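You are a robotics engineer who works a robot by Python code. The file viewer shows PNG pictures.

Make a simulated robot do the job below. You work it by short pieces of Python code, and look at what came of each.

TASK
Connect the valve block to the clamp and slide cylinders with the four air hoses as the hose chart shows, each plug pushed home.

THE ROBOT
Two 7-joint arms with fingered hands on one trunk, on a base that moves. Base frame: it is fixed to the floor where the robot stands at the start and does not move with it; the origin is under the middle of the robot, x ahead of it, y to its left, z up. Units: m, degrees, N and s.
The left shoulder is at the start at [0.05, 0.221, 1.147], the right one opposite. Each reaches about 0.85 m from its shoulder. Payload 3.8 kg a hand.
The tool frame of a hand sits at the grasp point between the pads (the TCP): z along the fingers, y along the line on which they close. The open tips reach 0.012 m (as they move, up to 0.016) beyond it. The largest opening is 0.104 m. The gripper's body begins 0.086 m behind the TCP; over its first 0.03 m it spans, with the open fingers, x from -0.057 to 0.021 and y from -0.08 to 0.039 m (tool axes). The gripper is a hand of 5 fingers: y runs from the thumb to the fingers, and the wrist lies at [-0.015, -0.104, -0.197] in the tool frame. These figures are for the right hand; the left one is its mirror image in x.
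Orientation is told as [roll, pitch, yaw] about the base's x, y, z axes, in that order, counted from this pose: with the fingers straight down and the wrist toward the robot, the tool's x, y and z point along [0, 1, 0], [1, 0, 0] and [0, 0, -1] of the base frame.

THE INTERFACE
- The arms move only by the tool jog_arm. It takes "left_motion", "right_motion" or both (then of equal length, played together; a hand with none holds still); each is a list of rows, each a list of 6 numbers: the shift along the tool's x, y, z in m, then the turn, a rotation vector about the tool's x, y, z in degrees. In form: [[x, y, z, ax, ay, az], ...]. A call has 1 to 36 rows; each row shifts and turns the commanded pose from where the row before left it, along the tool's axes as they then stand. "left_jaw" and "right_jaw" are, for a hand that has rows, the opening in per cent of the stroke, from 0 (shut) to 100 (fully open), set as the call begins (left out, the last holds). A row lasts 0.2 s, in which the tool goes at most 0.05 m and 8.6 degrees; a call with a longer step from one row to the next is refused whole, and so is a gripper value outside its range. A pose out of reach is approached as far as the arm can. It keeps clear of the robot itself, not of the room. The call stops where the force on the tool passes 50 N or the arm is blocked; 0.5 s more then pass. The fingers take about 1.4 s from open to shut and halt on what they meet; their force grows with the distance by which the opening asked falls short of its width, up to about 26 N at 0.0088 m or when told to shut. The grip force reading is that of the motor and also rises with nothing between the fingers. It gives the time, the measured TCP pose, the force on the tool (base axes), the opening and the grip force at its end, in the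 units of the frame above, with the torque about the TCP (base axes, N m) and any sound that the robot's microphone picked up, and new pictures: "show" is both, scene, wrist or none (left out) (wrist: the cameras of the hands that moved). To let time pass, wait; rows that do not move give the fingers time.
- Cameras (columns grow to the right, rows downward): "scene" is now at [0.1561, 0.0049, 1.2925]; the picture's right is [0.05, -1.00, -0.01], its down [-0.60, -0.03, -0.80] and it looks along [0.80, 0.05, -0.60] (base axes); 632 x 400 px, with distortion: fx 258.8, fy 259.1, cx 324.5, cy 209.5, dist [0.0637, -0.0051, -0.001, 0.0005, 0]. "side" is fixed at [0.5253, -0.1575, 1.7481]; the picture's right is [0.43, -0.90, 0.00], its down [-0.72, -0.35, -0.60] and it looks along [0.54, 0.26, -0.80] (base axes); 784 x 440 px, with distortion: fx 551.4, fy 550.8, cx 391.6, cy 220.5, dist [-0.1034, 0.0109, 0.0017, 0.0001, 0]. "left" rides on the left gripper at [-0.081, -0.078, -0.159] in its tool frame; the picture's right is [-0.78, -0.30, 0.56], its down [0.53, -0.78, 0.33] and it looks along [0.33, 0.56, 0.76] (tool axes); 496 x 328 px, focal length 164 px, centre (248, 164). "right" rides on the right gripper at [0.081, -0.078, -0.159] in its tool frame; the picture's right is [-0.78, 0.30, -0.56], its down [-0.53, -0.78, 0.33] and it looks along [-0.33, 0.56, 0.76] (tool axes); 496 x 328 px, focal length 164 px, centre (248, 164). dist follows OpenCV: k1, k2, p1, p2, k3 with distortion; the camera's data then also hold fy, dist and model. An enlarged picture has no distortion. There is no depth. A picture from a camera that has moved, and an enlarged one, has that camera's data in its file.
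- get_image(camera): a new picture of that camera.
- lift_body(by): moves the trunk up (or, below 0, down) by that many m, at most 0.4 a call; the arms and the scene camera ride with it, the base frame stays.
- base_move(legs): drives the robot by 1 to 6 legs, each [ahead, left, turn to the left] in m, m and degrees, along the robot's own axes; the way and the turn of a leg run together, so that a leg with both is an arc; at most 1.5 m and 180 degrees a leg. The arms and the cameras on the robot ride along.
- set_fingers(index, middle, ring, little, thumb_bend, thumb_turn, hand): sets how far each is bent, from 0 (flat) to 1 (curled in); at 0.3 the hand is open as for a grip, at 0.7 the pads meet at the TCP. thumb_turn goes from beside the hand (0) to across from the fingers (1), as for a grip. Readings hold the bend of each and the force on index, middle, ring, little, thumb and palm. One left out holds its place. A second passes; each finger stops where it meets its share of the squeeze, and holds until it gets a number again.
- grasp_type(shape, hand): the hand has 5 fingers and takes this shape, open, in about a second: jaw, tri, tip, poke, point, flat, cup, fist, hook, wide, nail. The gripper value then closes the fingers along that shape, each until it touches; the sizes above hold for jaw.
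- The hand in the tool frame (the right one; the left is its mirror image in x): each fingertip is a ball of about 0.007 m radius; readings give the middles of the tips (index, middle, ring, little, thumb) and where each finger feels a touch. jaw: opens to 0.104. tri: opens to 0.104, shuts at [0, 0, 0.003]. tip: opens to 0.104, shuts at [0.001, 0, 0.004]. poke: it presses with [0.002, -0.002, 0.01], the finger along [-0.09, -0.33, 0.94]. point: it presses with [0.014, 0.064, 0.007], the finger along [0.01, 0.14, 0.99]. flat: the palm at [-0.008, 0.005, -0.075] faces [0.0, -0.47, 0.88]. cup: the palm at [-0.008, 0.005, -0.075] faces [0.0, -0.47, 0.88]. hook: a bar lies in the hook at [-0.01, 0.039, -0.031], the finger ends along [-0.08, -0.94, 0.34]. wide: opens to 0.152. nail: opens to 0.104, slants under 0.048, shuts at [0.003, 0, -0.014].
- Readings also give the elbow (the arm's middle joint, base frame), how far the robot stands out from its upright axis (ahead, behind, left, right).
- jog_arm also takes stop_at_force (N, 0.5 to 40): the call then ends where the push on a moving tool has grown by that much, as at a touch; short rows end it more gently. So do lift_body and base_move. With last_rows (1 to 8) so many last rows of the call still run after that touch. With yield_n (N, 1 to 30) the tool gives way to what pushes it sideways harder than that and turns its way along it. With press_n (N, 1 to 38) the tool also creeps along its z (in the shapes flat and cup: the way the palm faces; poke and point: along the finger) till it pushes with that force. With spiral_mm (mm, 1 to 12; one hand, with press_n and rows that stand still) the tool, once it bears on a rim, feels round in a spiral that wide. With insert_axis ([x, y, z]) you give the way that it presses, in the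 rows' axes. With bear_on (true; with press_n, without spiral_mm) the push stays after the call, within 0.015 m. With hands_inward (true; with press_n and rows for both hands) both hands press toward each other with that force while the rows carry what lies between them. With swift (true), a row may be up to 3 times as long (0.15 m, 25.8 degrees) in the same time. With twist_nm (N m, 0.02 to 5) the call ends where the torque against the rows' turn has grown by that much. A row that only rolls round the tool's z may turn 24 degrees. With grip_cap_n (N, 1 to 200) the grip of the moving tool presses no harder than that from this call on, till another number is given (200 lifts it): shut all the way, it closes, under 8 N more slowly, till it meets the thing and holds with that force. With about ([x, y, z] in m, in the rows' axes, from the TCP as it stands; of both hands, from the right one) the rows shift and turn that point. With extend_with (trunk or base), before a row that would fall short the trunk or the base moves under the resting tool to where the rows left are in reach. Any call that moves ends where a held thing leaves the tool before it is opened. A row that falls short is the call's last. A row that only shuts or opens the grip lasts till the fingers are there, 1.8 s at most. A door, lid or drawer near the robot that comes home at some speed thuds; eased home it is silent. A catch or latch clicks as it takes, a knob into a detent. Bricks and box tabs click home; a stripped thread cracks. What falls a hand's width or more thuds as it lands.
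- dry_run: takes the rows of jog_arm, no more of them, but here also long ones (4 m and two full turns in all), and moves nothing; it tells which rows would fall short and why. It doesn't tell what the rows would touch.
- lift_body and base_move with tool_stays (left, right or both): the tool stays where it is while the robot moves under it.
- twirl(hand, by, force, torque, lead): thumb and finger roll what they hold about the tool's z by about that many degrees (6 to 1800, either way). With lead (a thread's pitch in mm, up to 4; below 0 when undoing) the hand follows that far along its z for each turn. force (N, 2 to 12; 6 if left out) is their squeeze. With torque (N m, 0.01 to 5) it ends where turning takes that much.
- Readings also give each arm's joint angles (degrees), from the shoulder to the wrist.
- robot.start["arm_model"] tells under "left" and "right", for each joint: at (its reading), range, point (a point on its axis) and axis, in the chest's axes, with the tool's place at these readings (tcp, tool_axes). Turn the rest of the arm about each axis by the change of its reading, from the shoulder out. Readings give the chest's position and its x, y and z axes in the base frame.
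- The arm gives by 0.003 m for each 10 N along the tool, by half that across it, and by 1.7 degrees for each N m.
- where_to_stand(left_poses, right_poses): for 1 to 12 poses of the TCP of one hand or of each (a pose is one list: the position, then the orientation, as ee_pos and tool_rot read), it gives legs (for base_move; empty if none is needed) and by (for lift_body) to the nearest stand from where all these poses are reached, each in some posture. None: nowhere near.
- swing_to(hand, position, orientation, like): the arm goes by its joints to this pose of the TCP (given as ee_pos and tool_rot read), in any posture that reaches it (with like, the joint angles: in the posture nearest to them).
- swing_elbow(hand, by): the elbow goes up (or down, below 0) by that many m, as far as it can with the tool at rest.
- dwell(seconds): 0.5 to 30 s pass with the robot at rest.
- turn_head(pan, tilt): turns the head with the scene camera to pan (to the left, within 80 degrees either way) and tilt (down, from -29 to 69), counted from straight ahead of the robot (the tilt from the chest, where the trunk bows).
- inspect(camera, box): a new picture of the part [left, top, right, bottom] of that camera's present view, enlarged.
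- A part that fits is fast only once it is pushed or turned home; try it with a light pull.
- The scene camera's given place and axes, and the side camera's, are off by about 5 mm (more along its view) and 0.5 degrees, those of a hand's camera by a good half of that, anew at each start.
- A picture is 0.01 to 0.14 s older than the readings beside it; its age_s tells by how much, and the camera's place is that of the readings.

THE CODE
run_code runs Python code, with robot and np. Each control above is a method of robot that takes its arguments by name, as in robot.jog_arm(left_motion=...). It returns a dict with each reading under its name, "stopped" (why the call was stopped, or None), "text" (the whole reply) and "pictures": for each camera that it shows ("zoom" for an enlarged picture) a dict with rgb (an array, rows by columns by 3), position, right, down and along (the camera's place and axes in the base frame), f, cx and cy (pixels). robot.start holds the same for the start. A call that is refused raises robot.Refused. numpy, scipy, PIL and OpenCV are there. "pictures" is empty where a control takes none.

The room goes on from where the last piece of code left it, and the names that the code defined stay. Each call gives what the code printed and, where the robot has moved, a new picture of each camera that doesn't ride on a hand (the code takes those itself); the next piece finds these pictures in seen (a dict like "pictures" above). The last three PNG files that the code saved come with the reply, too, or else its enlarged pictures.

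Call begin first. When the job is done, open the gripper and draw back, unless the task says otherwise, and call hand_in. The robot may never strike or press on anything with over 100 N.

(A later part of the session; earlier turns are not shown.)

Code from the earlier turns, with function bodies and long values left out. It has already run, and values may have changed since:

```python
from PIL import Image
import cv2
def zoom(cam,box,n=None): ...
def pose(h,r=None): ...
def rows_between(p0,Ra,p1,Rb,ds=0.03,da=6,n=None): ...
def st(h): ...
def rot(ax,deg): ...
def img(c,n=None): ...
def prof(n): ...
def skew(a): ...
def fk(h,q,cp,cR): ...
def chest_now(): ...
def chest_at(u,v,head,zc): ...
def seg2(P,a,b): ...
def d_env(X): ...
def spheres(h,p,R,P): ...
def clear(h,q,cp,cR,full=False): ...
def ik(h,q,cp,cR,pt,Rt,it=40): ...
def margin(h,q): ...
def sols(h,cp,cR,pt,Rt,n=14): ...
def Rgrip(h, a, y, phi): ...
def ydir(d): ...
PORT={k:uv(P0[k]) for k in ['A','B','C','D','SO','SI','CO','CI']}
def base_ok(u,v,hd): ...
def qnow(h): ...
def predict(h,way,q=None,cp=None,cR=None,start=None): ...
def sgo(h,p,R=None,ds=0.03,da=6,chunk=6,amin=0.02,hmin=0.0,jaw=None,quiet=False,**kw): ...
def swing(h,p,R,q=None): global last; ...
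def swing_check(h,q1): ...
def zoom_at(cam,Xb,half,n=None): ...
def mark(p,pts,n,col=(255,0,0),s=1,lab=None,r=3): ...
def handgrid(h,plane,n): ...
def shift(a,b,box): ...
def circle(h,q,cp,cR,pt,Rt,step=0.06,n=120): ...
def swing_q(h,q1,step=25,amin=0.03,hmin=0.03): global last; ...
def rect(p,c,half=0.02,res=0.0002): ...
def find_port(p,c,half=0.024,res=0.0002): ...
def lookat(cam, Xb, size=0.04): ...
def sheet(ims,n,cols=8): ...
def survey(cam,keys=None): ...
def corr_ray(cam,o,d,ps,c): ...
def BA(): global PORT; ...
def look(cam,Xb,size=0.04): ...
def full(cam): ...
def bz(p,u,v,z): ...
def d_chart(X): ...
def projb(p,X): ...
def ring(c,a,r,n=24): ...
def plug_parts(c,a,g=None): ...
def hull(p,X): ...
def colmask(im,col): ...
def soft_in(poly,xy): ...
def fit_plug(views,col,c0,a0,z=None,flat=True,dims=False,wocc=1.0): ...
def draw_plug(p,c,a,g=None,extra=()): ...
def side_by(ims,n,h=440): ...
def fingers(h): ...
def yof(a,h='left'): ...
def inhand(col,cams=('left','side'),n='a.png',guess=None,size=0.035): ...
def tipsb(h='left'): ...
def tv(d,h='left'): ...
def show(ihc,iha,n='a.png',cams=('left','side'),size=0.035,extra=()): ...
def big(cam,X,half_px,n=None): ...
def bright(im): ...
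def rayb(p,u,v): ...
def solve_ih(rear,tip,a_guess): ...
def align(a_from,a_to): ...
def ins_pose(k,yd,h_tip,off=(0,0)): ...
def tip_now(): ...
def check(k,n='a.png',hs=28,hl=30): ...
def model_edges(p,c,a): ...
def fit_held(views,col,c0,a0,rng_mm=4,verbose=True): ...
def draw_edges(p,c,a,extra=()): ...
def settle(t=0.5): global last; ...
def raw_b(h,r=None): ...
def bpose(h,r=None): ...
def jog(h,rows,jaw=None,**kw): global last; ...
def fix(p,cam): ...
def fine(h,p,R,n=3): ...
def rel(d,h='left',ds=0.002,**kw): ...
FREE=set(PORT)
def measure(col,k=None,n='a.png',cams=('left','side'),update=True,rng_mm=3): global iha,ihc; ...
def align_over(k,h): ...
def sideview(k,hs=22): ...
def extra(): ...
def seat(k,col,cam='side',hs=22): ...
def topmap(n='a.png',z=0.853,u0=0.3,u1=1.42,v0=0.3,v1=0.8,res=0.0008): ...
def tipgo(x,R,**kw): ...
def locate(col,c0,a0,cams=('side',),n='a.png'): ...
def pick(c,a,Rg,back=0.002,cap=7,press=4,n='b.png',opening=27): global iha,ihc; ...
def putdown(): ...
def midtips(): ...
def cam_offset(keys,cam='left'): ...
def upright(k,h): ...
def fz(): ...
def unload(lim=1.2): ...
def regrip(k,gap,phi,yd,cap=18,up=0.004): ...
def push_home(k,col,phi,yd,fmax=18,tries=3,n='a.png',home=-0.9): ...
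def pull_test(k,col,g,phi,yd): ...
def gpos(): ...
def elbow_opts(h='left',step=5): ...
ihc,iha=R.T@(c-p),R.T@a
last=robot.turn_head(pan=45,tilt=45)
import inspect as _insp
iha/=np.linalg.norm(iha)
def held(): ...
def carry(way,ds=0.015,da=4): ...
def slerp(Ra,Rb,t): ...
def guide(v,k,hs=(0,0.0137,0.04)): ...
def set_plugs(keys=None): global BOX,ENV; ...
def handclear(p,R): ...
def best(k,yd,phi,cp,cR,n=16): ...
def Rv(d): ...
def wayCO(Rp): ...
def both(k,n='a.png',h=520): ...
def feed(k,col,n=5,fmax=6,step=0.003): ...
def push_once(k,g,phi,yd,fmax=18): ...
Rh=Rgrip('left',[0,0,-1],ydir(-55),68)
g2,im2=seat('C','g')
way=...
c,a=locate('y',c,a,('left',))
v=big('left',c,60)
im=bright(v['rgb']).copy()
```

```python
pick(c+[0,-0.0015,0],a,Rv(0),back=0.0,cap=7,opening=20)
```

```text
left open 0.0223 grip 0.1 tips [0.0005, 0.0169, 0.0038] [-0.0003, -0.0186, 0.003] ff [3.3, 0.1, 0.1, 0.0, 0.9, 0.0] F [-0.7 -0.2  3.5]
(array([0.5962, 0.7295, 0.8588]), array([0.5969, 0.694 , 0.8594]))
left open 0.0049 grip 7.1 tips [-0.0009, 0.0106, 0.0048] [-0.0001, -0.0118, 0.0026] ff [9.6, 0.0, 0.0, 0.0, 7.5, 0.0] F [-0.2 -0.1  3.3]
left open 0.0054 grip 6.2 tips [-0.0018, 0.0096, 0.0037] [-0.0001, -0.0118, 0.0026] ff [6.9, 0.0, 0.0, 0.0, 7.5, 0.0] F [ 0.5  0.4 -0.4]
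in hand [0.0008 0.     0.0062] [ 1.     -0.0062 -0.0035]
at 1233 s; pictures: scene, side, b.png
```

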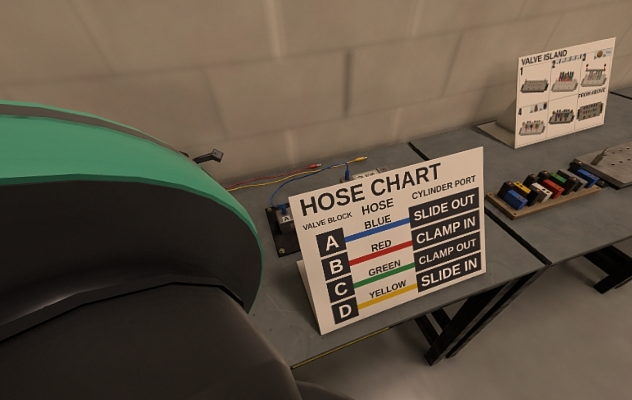

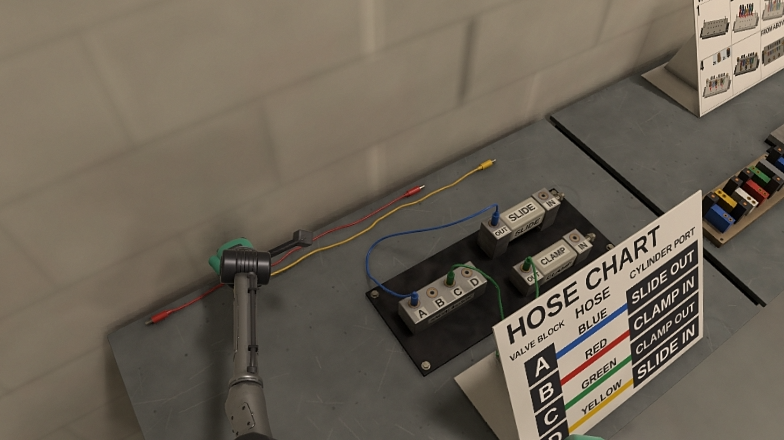

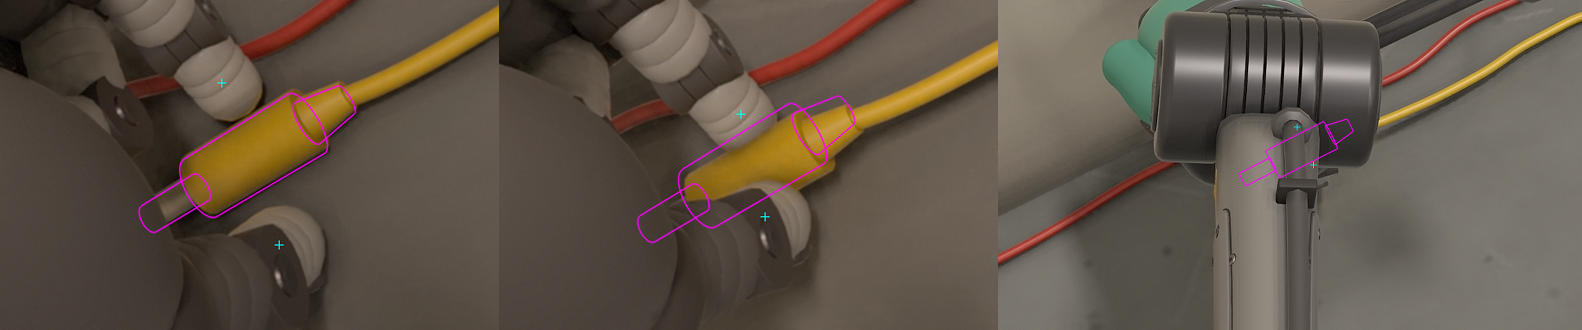

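```python
carry([((0.50,0.70,0.872),Rv(0)),((0.40,0.67,0.872),Rv(0)),((0.39,0.58,0.872),Rv(0)),((0.41,0.52,0.872),Rv(0)),((0.44,0.52,0.870),Rv(0))],ds=0.012)
p,R=bpose('left');c,a=p+R@ihc,R@iha
putdown();a[2]=0;a/=np.linalg.norm(a)
c,a=locate('y',c,a,('left',),n='b.png')
topmap('a.png',u0=0.3,u1=1.3,v0=0.33,v1=0.8);st('left')
```

```text
left open 0.0043 grip 6.7 tips [-0.0018, 0.0096, 0.0037] [0.0004, -0.0124, 0.0038] ff [6.4, 0.0, 0.0, 0.0, 6.6, 0.1] F [ 0.7 -1.2 -0.7]
left open 0.0062 grip 6.8 tips [-0.0018, 0.0096, 0.0037] [-0.001, -0.0112, 0.0027] ff [6.6, 0.1, 0.0, 0.0, 6.8, 0.0] F [-0.5  0.5 -0.3]
left open 0.0062 grip 7.1 tips [-0.0018, 0.0096, 0.0037] [-0.001, -0.0112, 0.0027] ff [6.7, 0.0, 0.1, 0.0, 6.6, 0.0] F [-0.3 -0.2 -0.8]
left open 0.0063 grip 7.1 tips [-0.0018, 0.0096, 0.0037] [-0.001, -0.0112, 0.0027] ff [6.6, 0.1, 0.0, 0.1, 6.6, 0.0] F [-0.8 -0.1  0. ]
left open 0.0063 grip 6.8 tips [-0.0018, 0.0096, 0.0037] [-0.001, -0.0112, 0.0027] ff [6.6, 0.0, 0.0, 0.0, 6.6, 0.0] F [-0.3  0.4 -0.4]
left open 0.0066 grip 6.9 tips [-0.0024, 0.01, 0.0042] [-0.0007, -0.0122, 0.0032] ff [6.6, 0.0, 0.0, 0.0, 6.6, 0.0] F [0.3 0.2 0.1]
plug [0.441  0.5174 0.856 ] [-0.9999 -0.0103  0.    ]
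left t 1248.4 p [0.4406 0.5202 0.9143] x [-1. -0.  0.] y [-0.  1.  0.] z [-0. -0. -1.] F [ 0.4 -1.2 -0.7] open 0.0267 g 0.1 elb [0.412 0.09  1.111] q [-49.9, 10.1, 72.8, 107.3, 46.2, -56.9, 8.2]
at 1250 s; pictures: scene, side, b.png, a.png
```

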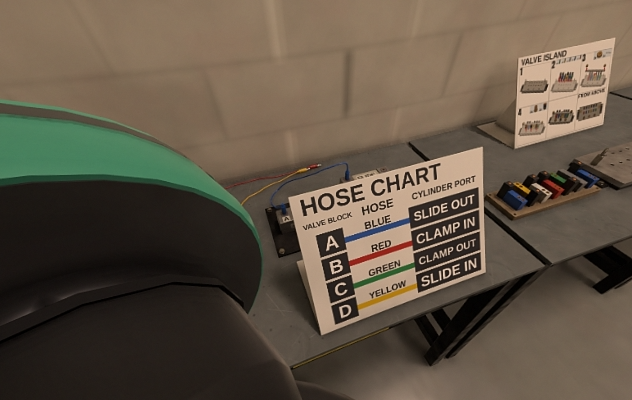

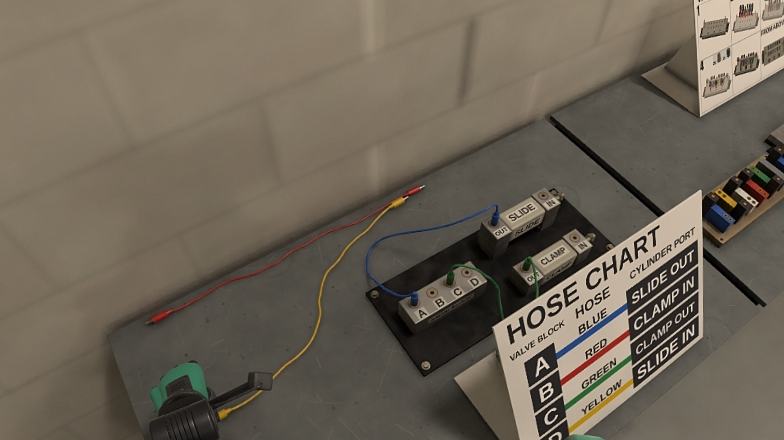

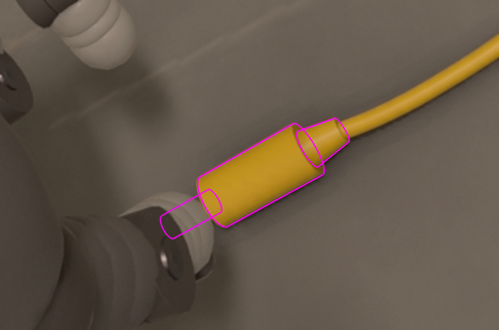

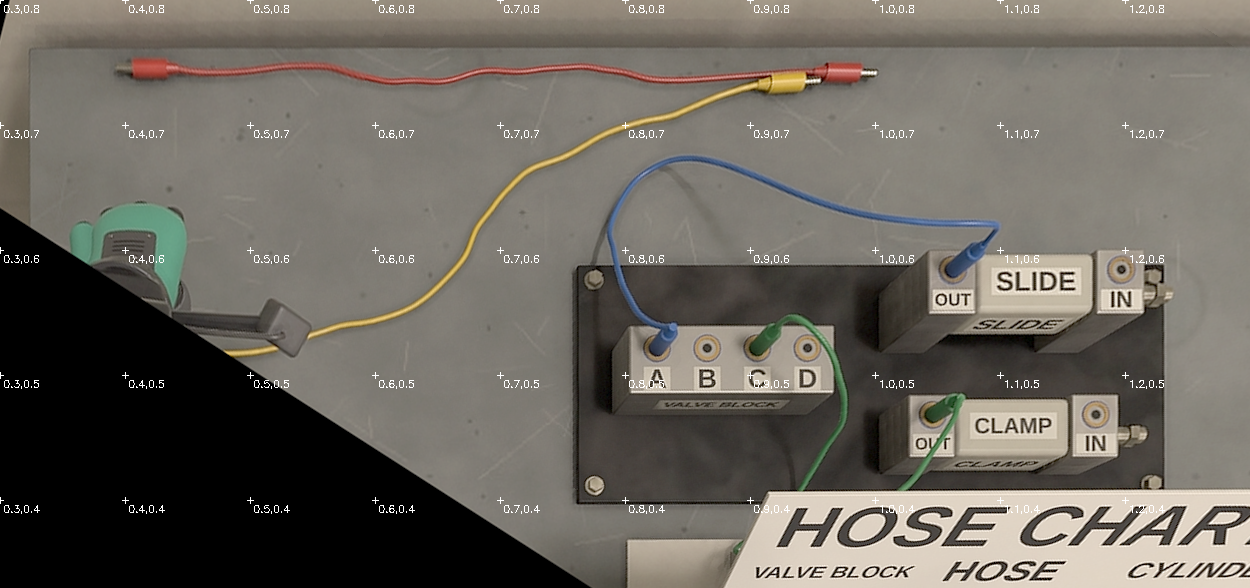

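```python
for end,d in[((0.42,0.36),0),((0.42,0.30),0),((0.42,0.30),30),((0.42,0.24),30),((0.42,0.24),60),((0.5,0.22),30)]:
    way=[(c+[0,0,.004],Rv(0)),((0.42,0.42,0.872),Rv(d/2)),((*end,0.872),Rv(d))]
    print(end,d,predict('left',way))
    rows=[];p0_,Ra_=bpose('left')
    for p_,R_ in way: rows+=rows_between(p0_,Ra_,np.array(p_),R_,0.04,8);p0_,Ra_=np.array(p_),R_
    print('   ',robot.dry_run(left_motion=rows)['text'][:200].replace('\n',' '))
```

```text
(0.42, 0.36) 0 {'ok': True, 'hand': (0.036, 'table', 10), 'arm': (0.12, 'table', 26), 'margin': 3.4, 'q': array([-60., -20.,  67., 122.,  52., -43.,  -5.])}
    every row is in reach left fingertips at the last pose, as now bent (base frame): [[0.557, 0.108, 0.869], [0.536, 0.091, 0.92], [0.52, 0.098, 0.929], [0.509, 0.103, 0.935], [0.534, 0.071, 0.87]]
(0.42, 0.3) 0 {'ok': False, 'hand': (0.036, 'table', 10), 'arm': (0.12, 'table', 26), 'margin': 1.1, 'q': array([-65., -22.,  64., 122.,  57., -43.,  -8.])}
    every row is in reach left fingertips at the last pose, as now bent (base frame): [[0.526, 0.056, 0.869], [0.505, 0.04, 0.92], [0.489, 0.046, 0.929], [0.478, 0.052, 0.935], [0.503, 0.02, 0.87]]
(0.42, 0.3) 30 {'ok': False, 'hand': (0.036, 'table', 10), 'arm': (0.12, 'table', 26), 'margin': 1.1, 'q': array([-65., -22.,  56., 131.,  16., -52.,  49.])}
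    every row is in reach left fingertips at the last pose, as now bent (base frame): [[0.515, 0.06, 0.869], [0.506, 0.035, 0.92], [0.489, 0.033, 0.929], [0.477, 0.032, 0.935], [0.514, 0.017, 0.87]]
(0.42, 0.24) 30 {'ok': False, 'hand': (0.024, 'table', 10), 'arm': (0.12, 'table', 26), 'margin': 1.1, 'q': array([-65., -22.,  54., 131.,  15., -59.,  50.])}
    left hand would fall short: row 10 (row 10: the arm would meet the robot's body; short by 0.018 m and 1.0 degrees; another posture of the arm reaches the last pose; with extend_with the robot looks fo
(0.42, 0.24) 60 {'ok': False, 'hand': (0.036, 'table', 10), 'arm': (0.12, 'table', 26), 'margin': 1.1, 'q': array([-65., -22.,  46., 136.,  -3., -76.,  86.])}
    every row is in reach left fingertips at the last pose, as now bent (base frame): [[0.474, 0.006, 0.869], [0.478, -0.02, 0.92], [0.464, -0.03, 0.929], [0.454, -0.037, 0.935], [0.493, -0.032, 0.87]]
(0.5, 0.22) 30 {'ok': False, 'hand': (0.027, 'table', 10), 'arm': (0.12, 'table', 26), 'margin': 1.1, 'q': array([-65., -22.,  33., 142., -12., -70.,  68.])}
    left hand would fall short: row 10, 11 (row 10: the arm would meet the robot's body; short by 0.019 m and 1.0 degrees; the last pose is in reach with the trunk moved by 0.05 m; with extend_with the ro
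at 1253 s; pictures: scene, side
```

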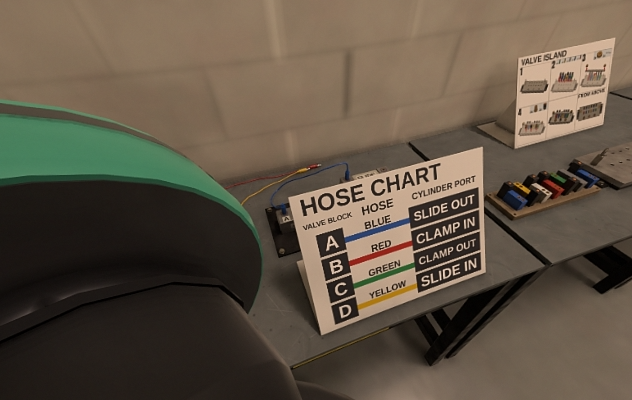

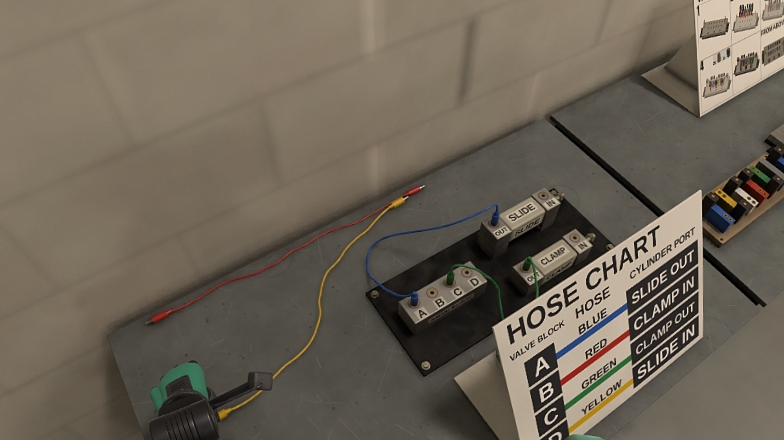

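```python
pick(c,a,Rv(0),back=0.0,cap=7,opening=25)
carry([((0.40,0.47,0.872),Rv(0)),((0.395,0.385,0.872),Rv(0))],ds=0.012)
p,R=bpose('left');c,a=p+R@ihc,R@iha
putdown();a[2]=0;a/=np.linalg.norm(a)
c,a=locate('y',c,a,('left',),n='b.png')
topmap('a.png',u0=0.3,u1=1.3,v0=0.33,v1=0.8);st('left')
```

```text
left open 0.0243 grip 0.0 tips [0.0007, 0.0206, 0.0045] [-0.0001, -0.0204, 0.0032] ff [1.4, 0.0, 0.0, 0.1, 2.3, 0.0] F [-1.3 -0.1  2.8]
(array([0.44  , 0.5395, 0.8579]), array([0.4409, 0.4985, 0.8592]))
left open 0.0055 grip 6.5 tips [-0.0015, 0.0113, 0.0044] [-0.0003, -0.0124, 0.0029] ff [9.9, 0.0, 0.0, 0.0, 7.4, 0.0] F [-0.   0.8  2.9]
left open 0.0062 grip 7.0 tips [-0.0015, 0.0113, 0.0044] [-0.0003, -0.0124, 0.0029] ff [6.6, 0.1, 0.0, 0.1, 6.9, 0.0] F [-0.8  0.2 -0.6]
in hand [-0.0002 -0.0017  0.0066] [ 1.     -0.0086  0.0035]
left open 0.0062 grip 6.8 tips [-0.0015, 0.0113, 0.0044] [-0.0003, -0.0124, 0.0029] ff [6.7, 0.1, 0.0, 0.0, 7.0, 0.0] F [-0.2  0.5 -1.3]
left open 0.0062 grip 7.7 tips [-0.0015, 0.0113, 0.0044] [-0.0003, -0.0124, 0.0029] ff [6.6, 0.1, 0.1, 0.1, 6.9, 0.0] F [-0.2 -0.5 -0.1]
left open 0.0062 grip 6.8 tips [-0.0015, 0.0113, 0.0044] [-0.0003, -0.0124, 0.0029] ff [6.4, 0.0, 0.0, 0.1, 6.9, 0.0] F [ 0.1  0.2 -0.2]
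plug [0.3938 0.3838 0.856 ] [-0.9818 -0.19    0.    ]
left t 1272.5 p [0.3947 0.385  0.9135] x [-1.    0.01 -0.  ] y [ 0.01  1.   -0.  ] z [ 0. -0. -1.] F [ 0.5  0.2 -0.3] open 0.0268 g 0.1 elb [ 0.413 -0.037  1.174] q [-66.3, -12.7, 70.6, 120.0, 60.9, -44.7, -3.2]
at 1275 s; pictures: scene, side, b.png, a.png
```

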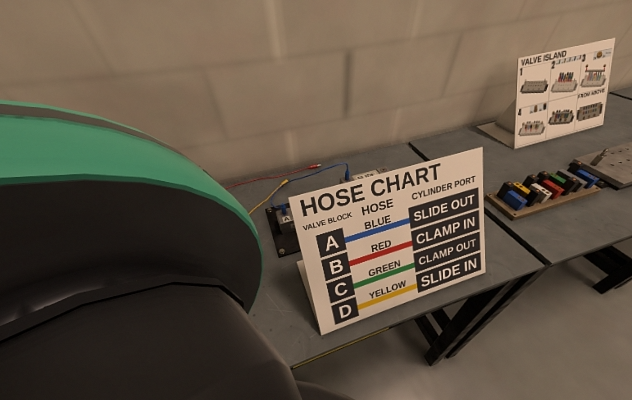

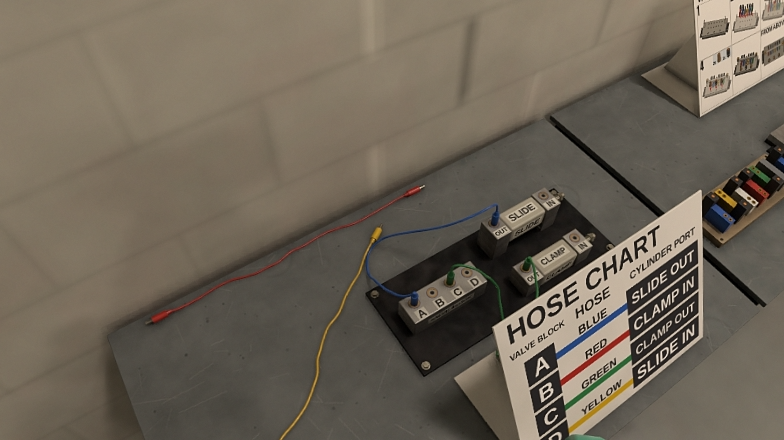

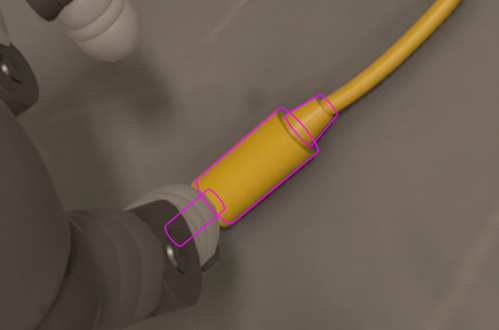

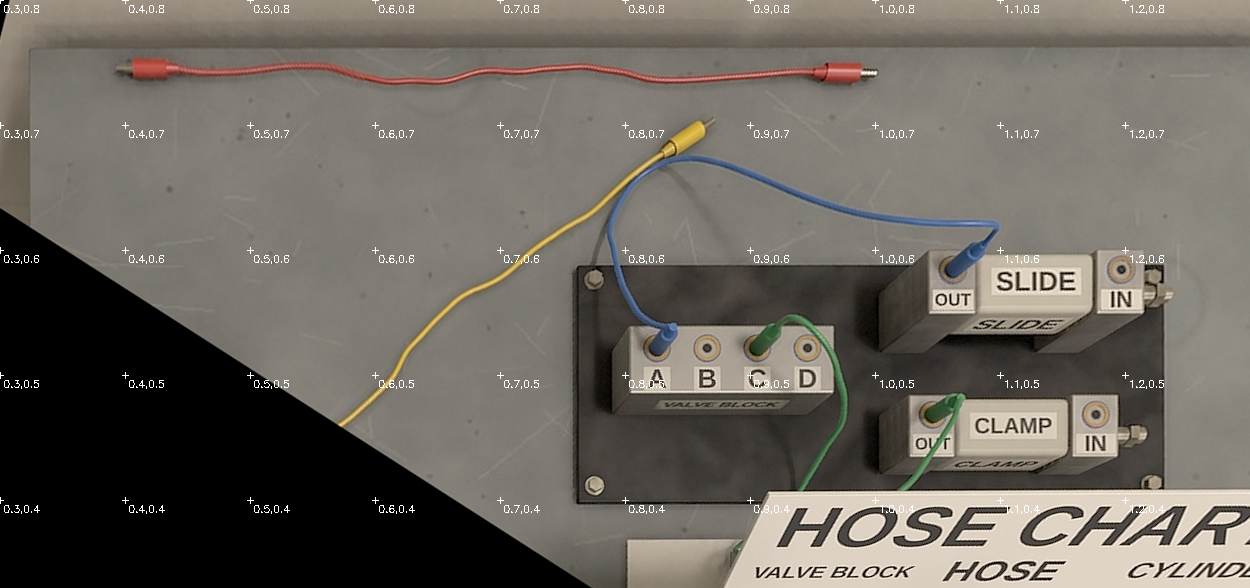

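```python
Rm=Rgrip('left',[0,0,-1],ydir(-70),52)
def run_way(way):
    rows=[];p0_,Ra_=bpose('left')
    for p_,R_ in way: rows+=rows_between(p0_,Ra_,np.array(p_,float),R_,0.09,16);p0_,Ra_=np.array(p_,float),R_
    print('   dry:',len(rows),robot.dry_run(left_motion=rows)['text'][:260].replace('\n',' '))
for dy in(0,-6):
    aa=rot('z',dy)@a;Rp=Rgrip('left',aa,yof(aa),52)
    pre=[(c+[0,0,.08],Rp),(c+[0,0,.004],Rp)]
    wayD=[((0.42,0.50,0.90),slerp(Rp,Rm,.25)),((0.55,0.59,0.93),slerp(Rp,Rm,.6)),((0.72,0.60,0.99),slerp(Rp,Rm,.9)),((0.88,0.56,1.01),Rm),(PORT['D']+[0,0,.07],Rm)]
    print(dy,predict('left',pre))
    for i in range(1,6):print('  ',predict('left',pre+wayD[:i]))
for yd in(-50,-60,-70,-80,-90): print(yd,handclear(PORT['D']+[0,0,0.022],Rgrip('left',[0,0,-1],ydir(yd),52)),handclear(PORT['D']+[0,0,0.014],Rgrip('left',[0,0,-1],ydir(yd),68)))
```

```text
0 {'ok': True, 'hand': (0.013, 'table', 0), 'arm': (0.071, 'table', 26), 'margin': 1.1, 'q': array([-45.,  -8.,  47., 118., -34., -73.,  28.])}
   {'ok': True, 'hand': (0.013, 'table', 0), 'arm': (0.071, 'table', 26), 'margin': 1.1, 'q': array([-46.,  13.,  63., 111.,  16., -72.,   1.])}
   {'ok': True, 'hand': (0.013, 'table', 0), 'arm': (0.071, 'table', 26), 'margin': 1.1, 'q': array([-33.,  40.,  65.,  83.,  59., -82., -24.])}
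   {'ok': True, 'hand': (0.013, 'table', 0), 'arm': (0.068, 'wall', 25), 'margin': 1.1, 'q': array([ -5.,  56.,  44.,  58.,  84., -93., -34.])}
   {'ok': True, 'hand': (0.013, 'table', 0), 'arm': (0.068, 'wall', 25), 'margin': 1.1, 'q': array([ 17.,  50.,  23.,  59.,  86., -90., -26.])}
   {'ok': True, 'hand': (0.013, 'table', 0), 'arm': (0.068, 'wall', 25), 'margin': 1.1, 'q': array([  9.,  42.,  23.,  74.,  83., -83., -19.])}
-6 {'ok': True, 'hand': (0.013, 'table', 0), 'arm': (0.071, 'table', 26), 'margin': 1.1, 'q': array([-45., -13.,  49., 120., -36., -64.,  23.])}
   {'ok': True, 'hand': (0.013, 'table', 0), 'arm': (0.071, 'table', 26), 'margin': 1.1, 'q': array([-48.,  12.,  63., 112.,  18., -68.,  -2.])}
   {'ok': True, 'hand': (0.013, 'table', 0), 'arm': (0.071, 'table', 26), 'margin': 1.1, 'q': array([-36.,  40.,  65.,  83.,  62., -80., -26.])}
   {'ok': True, 'hand': (0.013, 'table', 0), 'arm': (0.068, 'wall', 25), 'margin': 1.1, 'q': array([ -7.,  57.,  43.,  58.,  87., -92., -35.])}
   {'ok': True, 'hand': (0.013, 'table', 0), 'arm': (0.068, 'wall', 25), 'margin': 1.1, 'q': array([ 16.,  52.,  21.,  59.,  89., -88., -26.])}
   {'ok': True, 'hand': (0.013, 'table', 0), 'arm': (0.068, 'wall', 25), 'margin': 1.1, 'q': array([  7.,  45.,  21.,  74.,  87., -81., -19.])}
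-50 (0.004, 'plugC', 11) (0.002, 'plugC', 11)
-60 (0.004, 'plugC', 11) (0.001, 'plugC', 11)
-70 (0.004, 'plugC', 11) (0.001, 'plugC', 11)
-80 (0.007, 'plugC', 11) (0.001, 'plugC', 11)
-90 (0.012, 'plugC', 11) (0.004, 'plugC', 11)
at 1275 s; pictures: none, as the robot has not moved
```

```python
for yd in(-90,-100):
  for phi in(52,58,64): print(yd,phi,handclear(PORT['D']+[0,0,0.014],Rgrip('left',[0,0,-1],ydir(yd),phi)))
Rm=Rgrip('left',[0,0,-1],ydir(-92),52)
Rp=Rgrip('left',a,yof(a),52)
sgo('left',c+[0,0,.07],Rp)
wayD=[((0.42,0.50,0.90),slerp(Rp,Rm,.22)),((0.55,0.585,0.93),slerp(Rp,Rm,.5)),((0.72,0.59,0.99),slerp(Rp,Rm,.75)),((0.88,0.55,1.01),slerp(Rp,Rm,.92)),(PORT['D']+[0,0,.07],Rm)]
print(predict('left',[(c+[0,0,.004],Rp)]+wayD))
c2,a2=locate('y',c,a,('left',))
print(c,a)
```

```text
-90 52 (0.008, 'plugC', 11)
-90 58 (0.006, 'plugC', 11)
-90 64 (0.004, 'plugC', 11)
-100 52 (0.013, 'plugC', 11)
-100 58 (0.011, 'plugC', 11)
-100 64 (0.009, 'plugC', 11)
left t 1279.4 p [0.3938 0.3835 0.9257] x [-0.6  -0.12  0.79] y [-0.19  0.98 -0.  ] z [-0.77 -0.15 -0.62] F [ 0.2  0.3 -0.3] open 0.0268 g 0.0 elb [0.399 0.03  1.137] q [-61.0, 2.2, 45.0, 129.7, -20.5, -85.0, 34.0]
   err 0.0004 0.2 [(0.078, 'table', 0), (0.137, 'table', 26)]
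{'ok': True, 'hand': (0.013, 'table', 0), 'arm': (0.054, 'wall', 25), 'margin': 6.1, 'q': array([ 30.,  55., -10.,  51., 103., -90., -41.])}
plug [0.392 0.383 0.856] [-0.9776 -0.2106  0.    ]
[0.3938 0.3838 0.856 ] [-0.9818 -0.19    0.    ]
at 1280 s; pictures: scene, side, a.png
```

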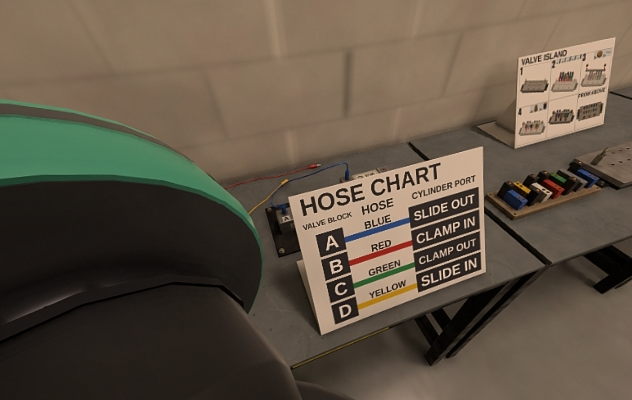

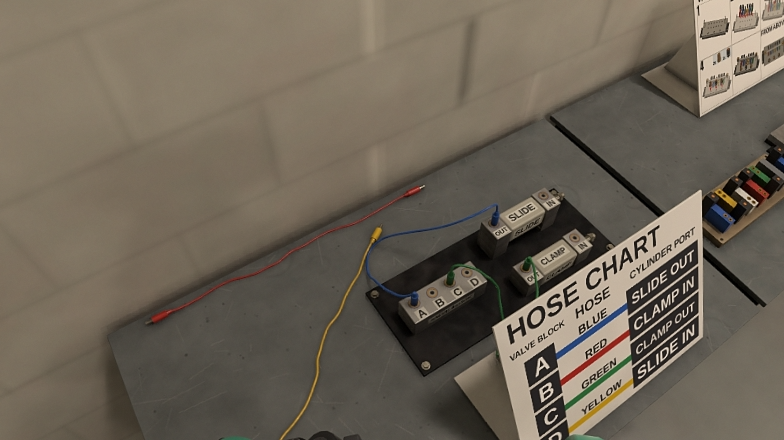

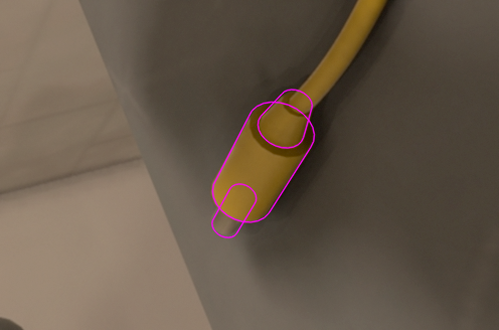

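```python
a=(a+a2)/np.linalg.norm(a+a2);Rp=Rgrip('left',a,yof(a),52)
pick(c,a,Rp,back=0.002,cap=7)
jog('left',[[0]*6]*2,0,grip_cap_n=10);fingers('left')
ihc[1]=midtips()[1]
assert held()>0.02
carry(wayD[:3])
```

```text
left open 0.0332 grip 3.5 tips [-0.0001, 0.0219, 0.0031] [0.0005, -0.022, 0.0018] ff [2.3, 0.0, 0.0, 0.1, 1.2, 0.1] F [-0.9 -1.1  3.3]
(array([0.391 , 0.4057, 0.8573]), array([0.4002, 0.3628, 0.8586]))
left open 0.0171 grip 6.8 tips [-0.0015, 0.0117, 0.003] [-0.0005, -0.0122, 0.0018] ff [7.0, 0.1, 0.0, 0.0, 3.1, 0.1] F [-0.   1.   4.4]
left open 0.0139 grip 3.3 tips [-0.0015, 0.0117, 0.003] [0.0006, -0.0127, 0.0018] ff [2.0, 0.0, 0.1, 0.0, 1.9, 0.0] F [0.2 1.4 0.7]
Traceback (most recent call last):
  File "code142", line 2, in <module>
    pick(c,a,Rp,back=0.002,cap=7)
    ~~~~^^^^^^^^^^^^^^^^^^^^^^^^^
  File "code69", line 13, in pick
    side_by([i1]+[draw_plug(look(cm,c1,0.03),c1,a1,extra=tipsb()) for cm in('left','side')],n,330);print('in hand',ihc,iha)
                  ~~~~~~~~~^^^^^^^^^^^^^^^^^^^^^^^^^^^^^^^^^^^^^^
  File "code35", line 47, in draw_plug
    im=(255*(p['rgb']/255.)**0.7).astype(np.uint8).copy()
             ~^^^^^^^
TypeError: 'NoneType' object is not subscriptable
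at 1291 s; pictures: scene, side, 1653_zoom.png, 1658_zoom.png
```

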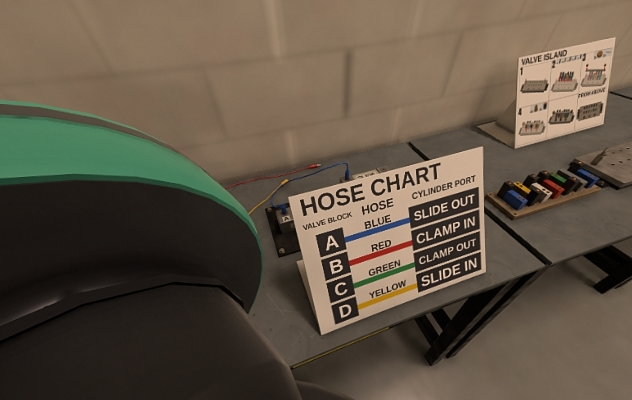

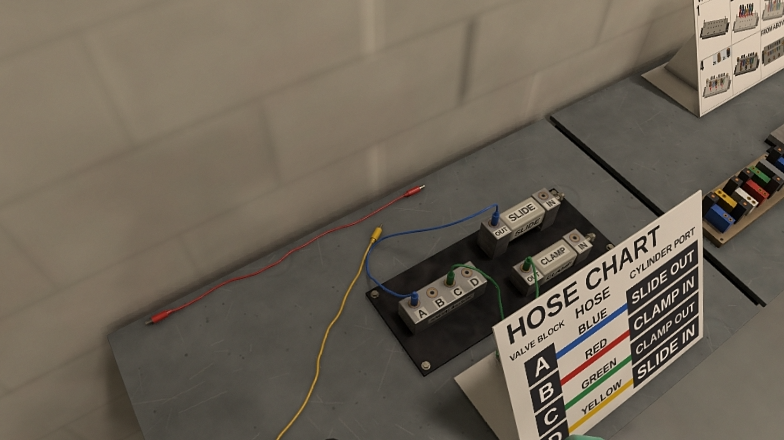

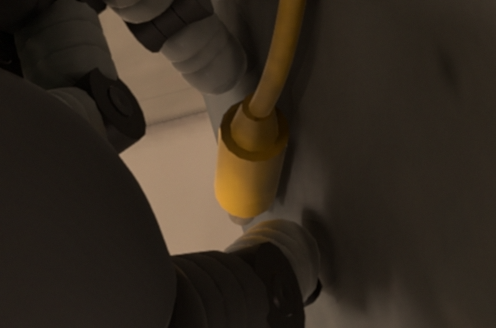

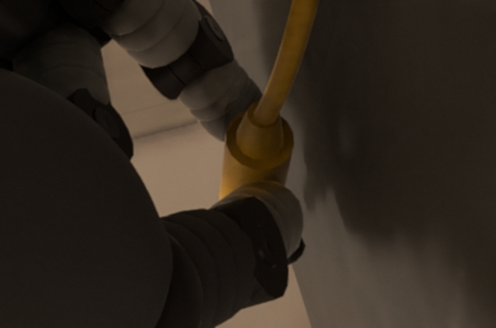

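```python
_src=_insp.getsource(pick).replace("[draw_plug(look(cm,c1,0.03),c1,a1,extra=tipsb()) for cm in('left','side')]","[draw_plug(v_,c1,a1,extra=tipsb()) for v_ in(look(cm,c1,0.03) for cm in('left','side')) if v_ is not None]")
exec(_src)
def firm():
    for cap in(10,13,16):
        jog('left',[[0]*6]*3,0,grip_cap_n=cap);fingers('left')
        if last['left_finger forces'][0]>4.4:break
    ihc[1]=midtips()[1]
firm();print(ihc,iha,last['left_bend'])
p,R=bpose('left');c1,a1=p+R@ihc,R@iha
side_by([draw_edges(big('left',c1,30),c1,a1)],'a.png')
```

```text
left open 0.0125 grip 4.8 tips [-0.0013, 0.0106, 0.0042] [0.0006, -0.0127, 0.0018] ff [3.4, 0.1, 0.0, 0.0, 3.4, 0.0] F [-0.2  0.5 -0.3]
left open 0.012 grip 6.5 tips [-0.0013, 0.0106, 0.0042] [0.0006, -0.0127, 0.0018] ff [4.4, 0.1, 0.0, 0.0, 4.4, 0.0] F [ 0.1 -0.5 -0.5]
left open 0.0106 grip 7.4 tips [-0.0023, 0.0107, 0.0044] [0.0, -0.0118, 0.0031] ff [5.7, 0.0, 0.0, 0.1, 5.5, 0.0] F [ 0.3 -0.4 -0.4]
[ 0.0002 -0.0006  0.0074] [ 0.6143 -0.0062  0.7891] [0.67, 1.0, 1.0, 1.0, 0.66, 1.0]
at 1296 s; pictures: scene, side, a.png
```

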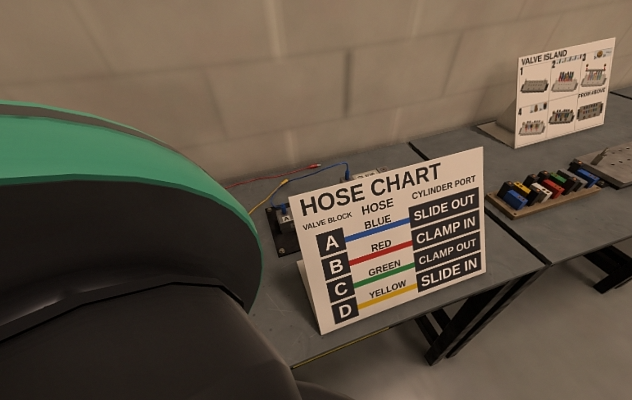

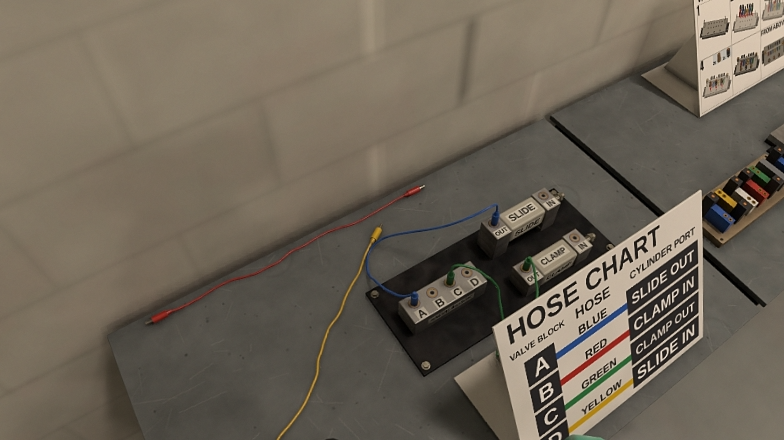

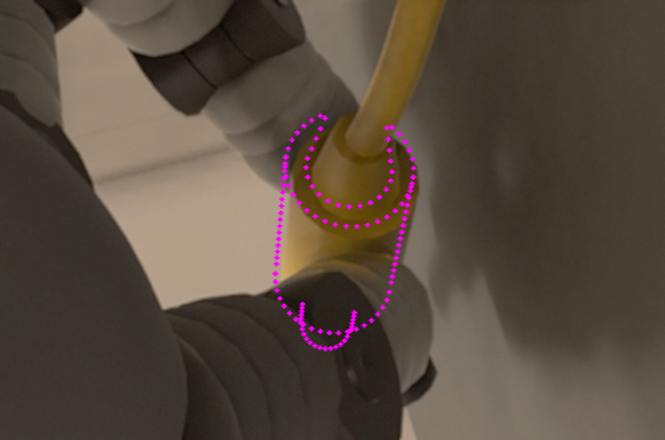

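```python
carry(wayD[:2])
Image.fromarray(img('side')['rgb']).save('a.png')
carry(wayD[2:3])
```

```text
left open 0.0106 grip 6.8 tips [-0.0006, 0.0109, 0.0043] [-0.0014, -0.012, 0.0031] ff [5.9, 0.0, 0.0, 0.1, 5.9, 0.0] F [-0.1  0.2 -0.2]
left open 0.0106 grip 7.1 tips [-0.0006, 0.0109, 0.0043] [0.0005, -0.012, 0.0031] ff [5.7, 0.0, 0.0, 0.0, 5.8, 0.0] F [-0.3  0.1 -0.3]
left open 0.0107 grip 7.5 tips [-0.0006, 0.0109, 0.0043] [-0.0004, -0.0114, 0.0022] ff [5.9, 0.0, 0.0, 0.0, 5.7, 0.0] F [0.1 0.9 0.2]
at 1307 s; pictures: scene, side, a.png
```

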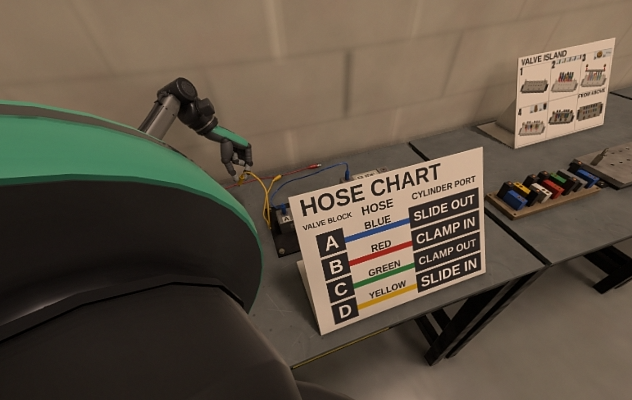

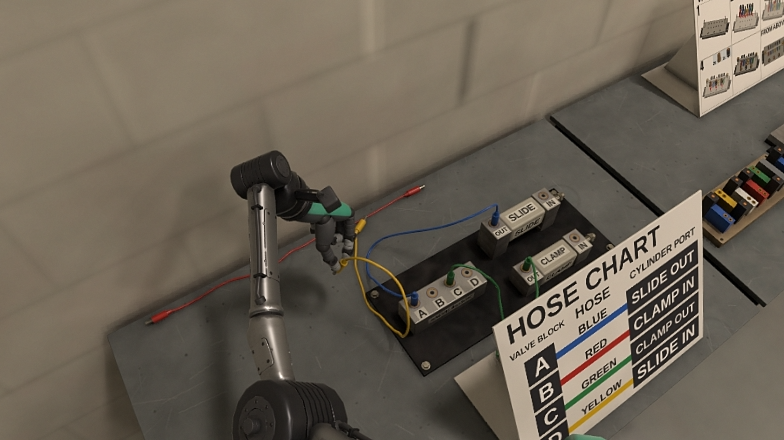

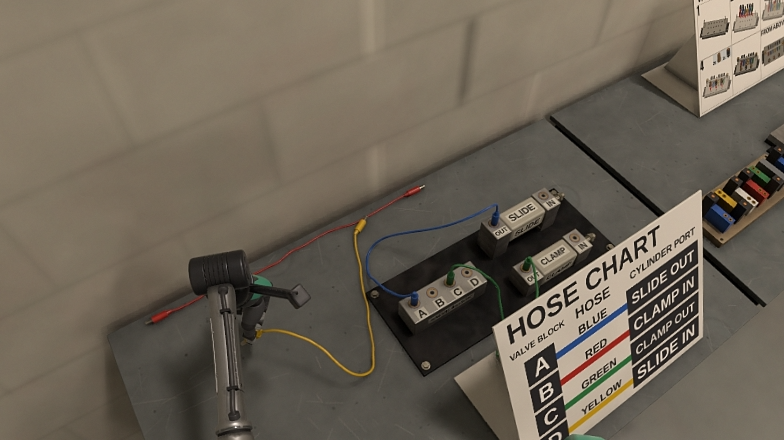

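```python
R55=Rgrip('left',[0,0,-1],ydir(-55),52)
way=[((0.74,0.64,1.06),R55),((0.84,0.655,1.08),R55),((0.96,0.65,1.07),R55)]
print(predict('left',way))
ims=[]
for w_ in way:
    carry([w_]);ims.append(zoom('side',[280,150,600,370])['rgb'])
side_by(ims,'a.png',400)
p,R=bpose('left');c1,a1=p+R@ihc,R@iha
side_by([draw_edges(big('left',c1,30),c1,a1),img('left')['rgb']],'b.png')
```

```text
{'ok': True, 'hand': (0.028, 'wall', 3), 'arm': (0.028, 'wall', 25), 'margin': 19.7, 'q': array([ 60.,  50.,   2.,  25.,  72., -80., -25.])}
left open 0.0107 grip 7.3 tips [-0.0006, 0.0109, 0.0043] [-0.0004, -0.0114, 0.0022] ff [5.8, 0.1, 0.1, 0.0, 5.7, 0.1] F [0.1 0.4 0.1]
left open 0.0106 grip 7.1 tips [-0.0016, 0.0097, 0.0038] [-0.0004, -0.0114, 0.0022] ff [5.8, 0.0, 0.0, 0.1, 5.9, 0.0] F [-1.   0.3 -0.5]
left open 0.0107 grip 7.3 tips [-0.0016, 0.0097, 0.0038] [-0.0004, -0.0114, 0.0022] ff [6.0, 0.0, 0.0, 0.0, 5.9, 0.0] F [ 0.7 -0.6  0.1]
at 1316 s; pictures: scene, side, b.png
```

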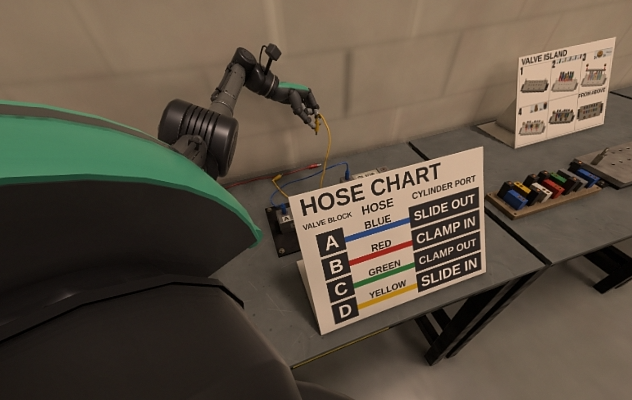

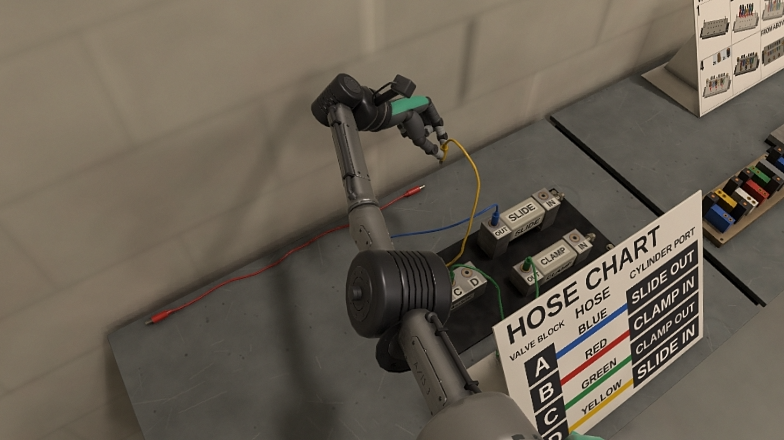

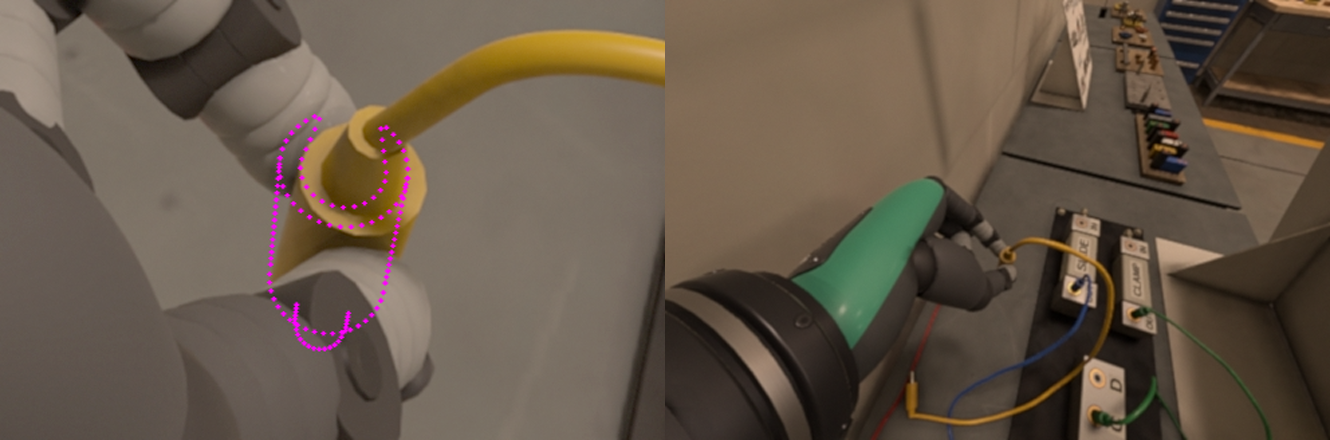

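```python
pi_,Ri=ins_pose('D',-92,0.022)
way=[((0.96,0.58,1.03),slerp(R55,Ri,0.4)),(pi_+[0.01,0.005,0.035],slerp(R55,Ri,0.9)),(pi_,Ri)]
pr=predict('left',way);print(pr);assert pr['ok'] and pr['arm'][0]>0.025
carry(way,ds=0.012)
fine('left',pi_,Ri,2);settle();fingers('left')
vs=measure('y','D')
```

```text
{'ok': True, 'hand': (0.042, 'plugC', 11), 'arm': (0.038, 'wall', 25), 'margin': 17.7, 'q': array([ 32.,  45.,   6.,  45.,  84., -97., -45.])}
left open 0.0103 grip 7.2 tips [-0.0016, 0.0097, 0.0038] [0.0001, -0.0119, 0.0035] ff [5.8, 0.0, 0.0, 0.0, 5.8, 0.1] F [0.6 0.8 0.4]
left open 0.0103 grip 7.4 tips [-0.0016, 0.0097, 0.0038] [0.0001, -0.0119, 0.0035] ff [5.8, 0.1, 0.0, 0.0, 5.7, 0.1] F [ 0.5 -0.2  0.3]
left open 0.0103 grip 7.0 tips [-0.0016, 0.0097, 0.0038] [0.0001, -0.0119, 0.0035] ff [5.7, 0.1, 0.1, 0.0, 5.7, 0.1] F [ 0.2 -0.8 -0.3]
left open 0.0103 grip 6.8 tips [-0.0016, 0.0097, 0.0038] [0.0001, -0.0119, 0.0035] ff [5.7, 0.1, 0.0, 0.1, 5.7, 0.0] F [ 0.2 -0.8 -0.5]
  cam off [-0.1  0.1  0.8] [('D', 0.13, [-5.0, 6.5]), ('B', 0.87, [0.2, 0.0]), ('CI', 0.91, [-1.3, 0.5]), ('SI', 0.82, [-1.7, -0.1])]
[(np.float64(5.5), [-1.0, -0.2, -1.9, 1.7, 0.1]), (np.float64(5.5), [-0.9, -0.1, -1.9, 1.7, 0.1]), (np.float64(5.5), [-0.9, -0.1, -1.9, 1.7, 0.0])]
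in hand [ 0.0012 -0.0015  0.0091] [ 0.6799 -0.0065  0.7333] axis [ 0.005  0.084 -0.996]
tip-port mm [-0.8  2.4 20.9]
at 1325 s; pictures: scene, side, a.png
```

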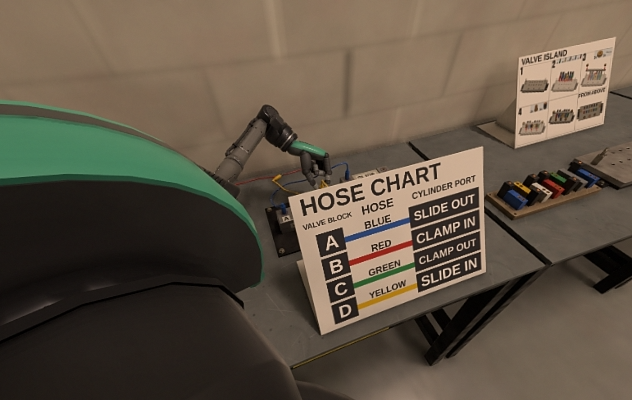

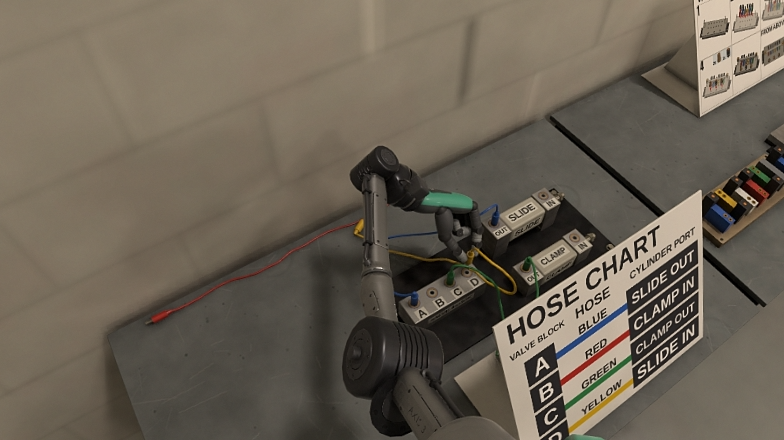

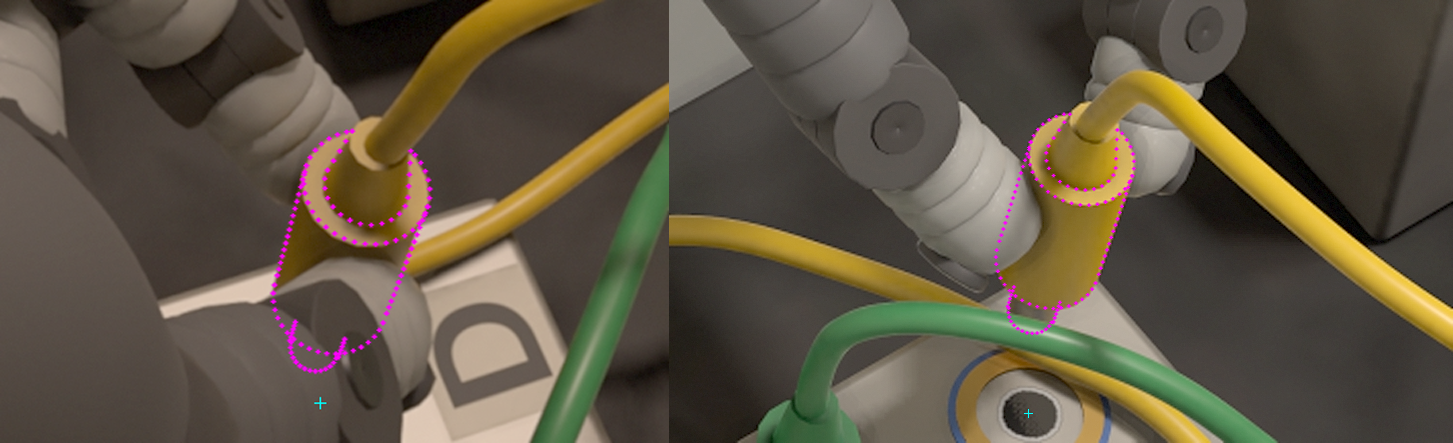

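```python
upright('D',.014)
t,_=tip_now();rel(PORT['D']+[-0.002,-0.002,0.0015]-t);settle();i0=sideview('D',30)
print(predict('left',[(bpose('left')[0]+[0.024,0.02,0],bpose('left')[1])]),fz())
side_by([i0],'a.png')
```

```text
{'ok': False, 'hand': (0.027, 'plugSO', 10), 'arm': (0.031, 'chart', 17), 'margin': 8.7, 'q': array([ 57.,  42.,  -3.,  11.,  75., -96., -59.])} -0.4
at 1331 s; pictures: scene, side, a.png
```

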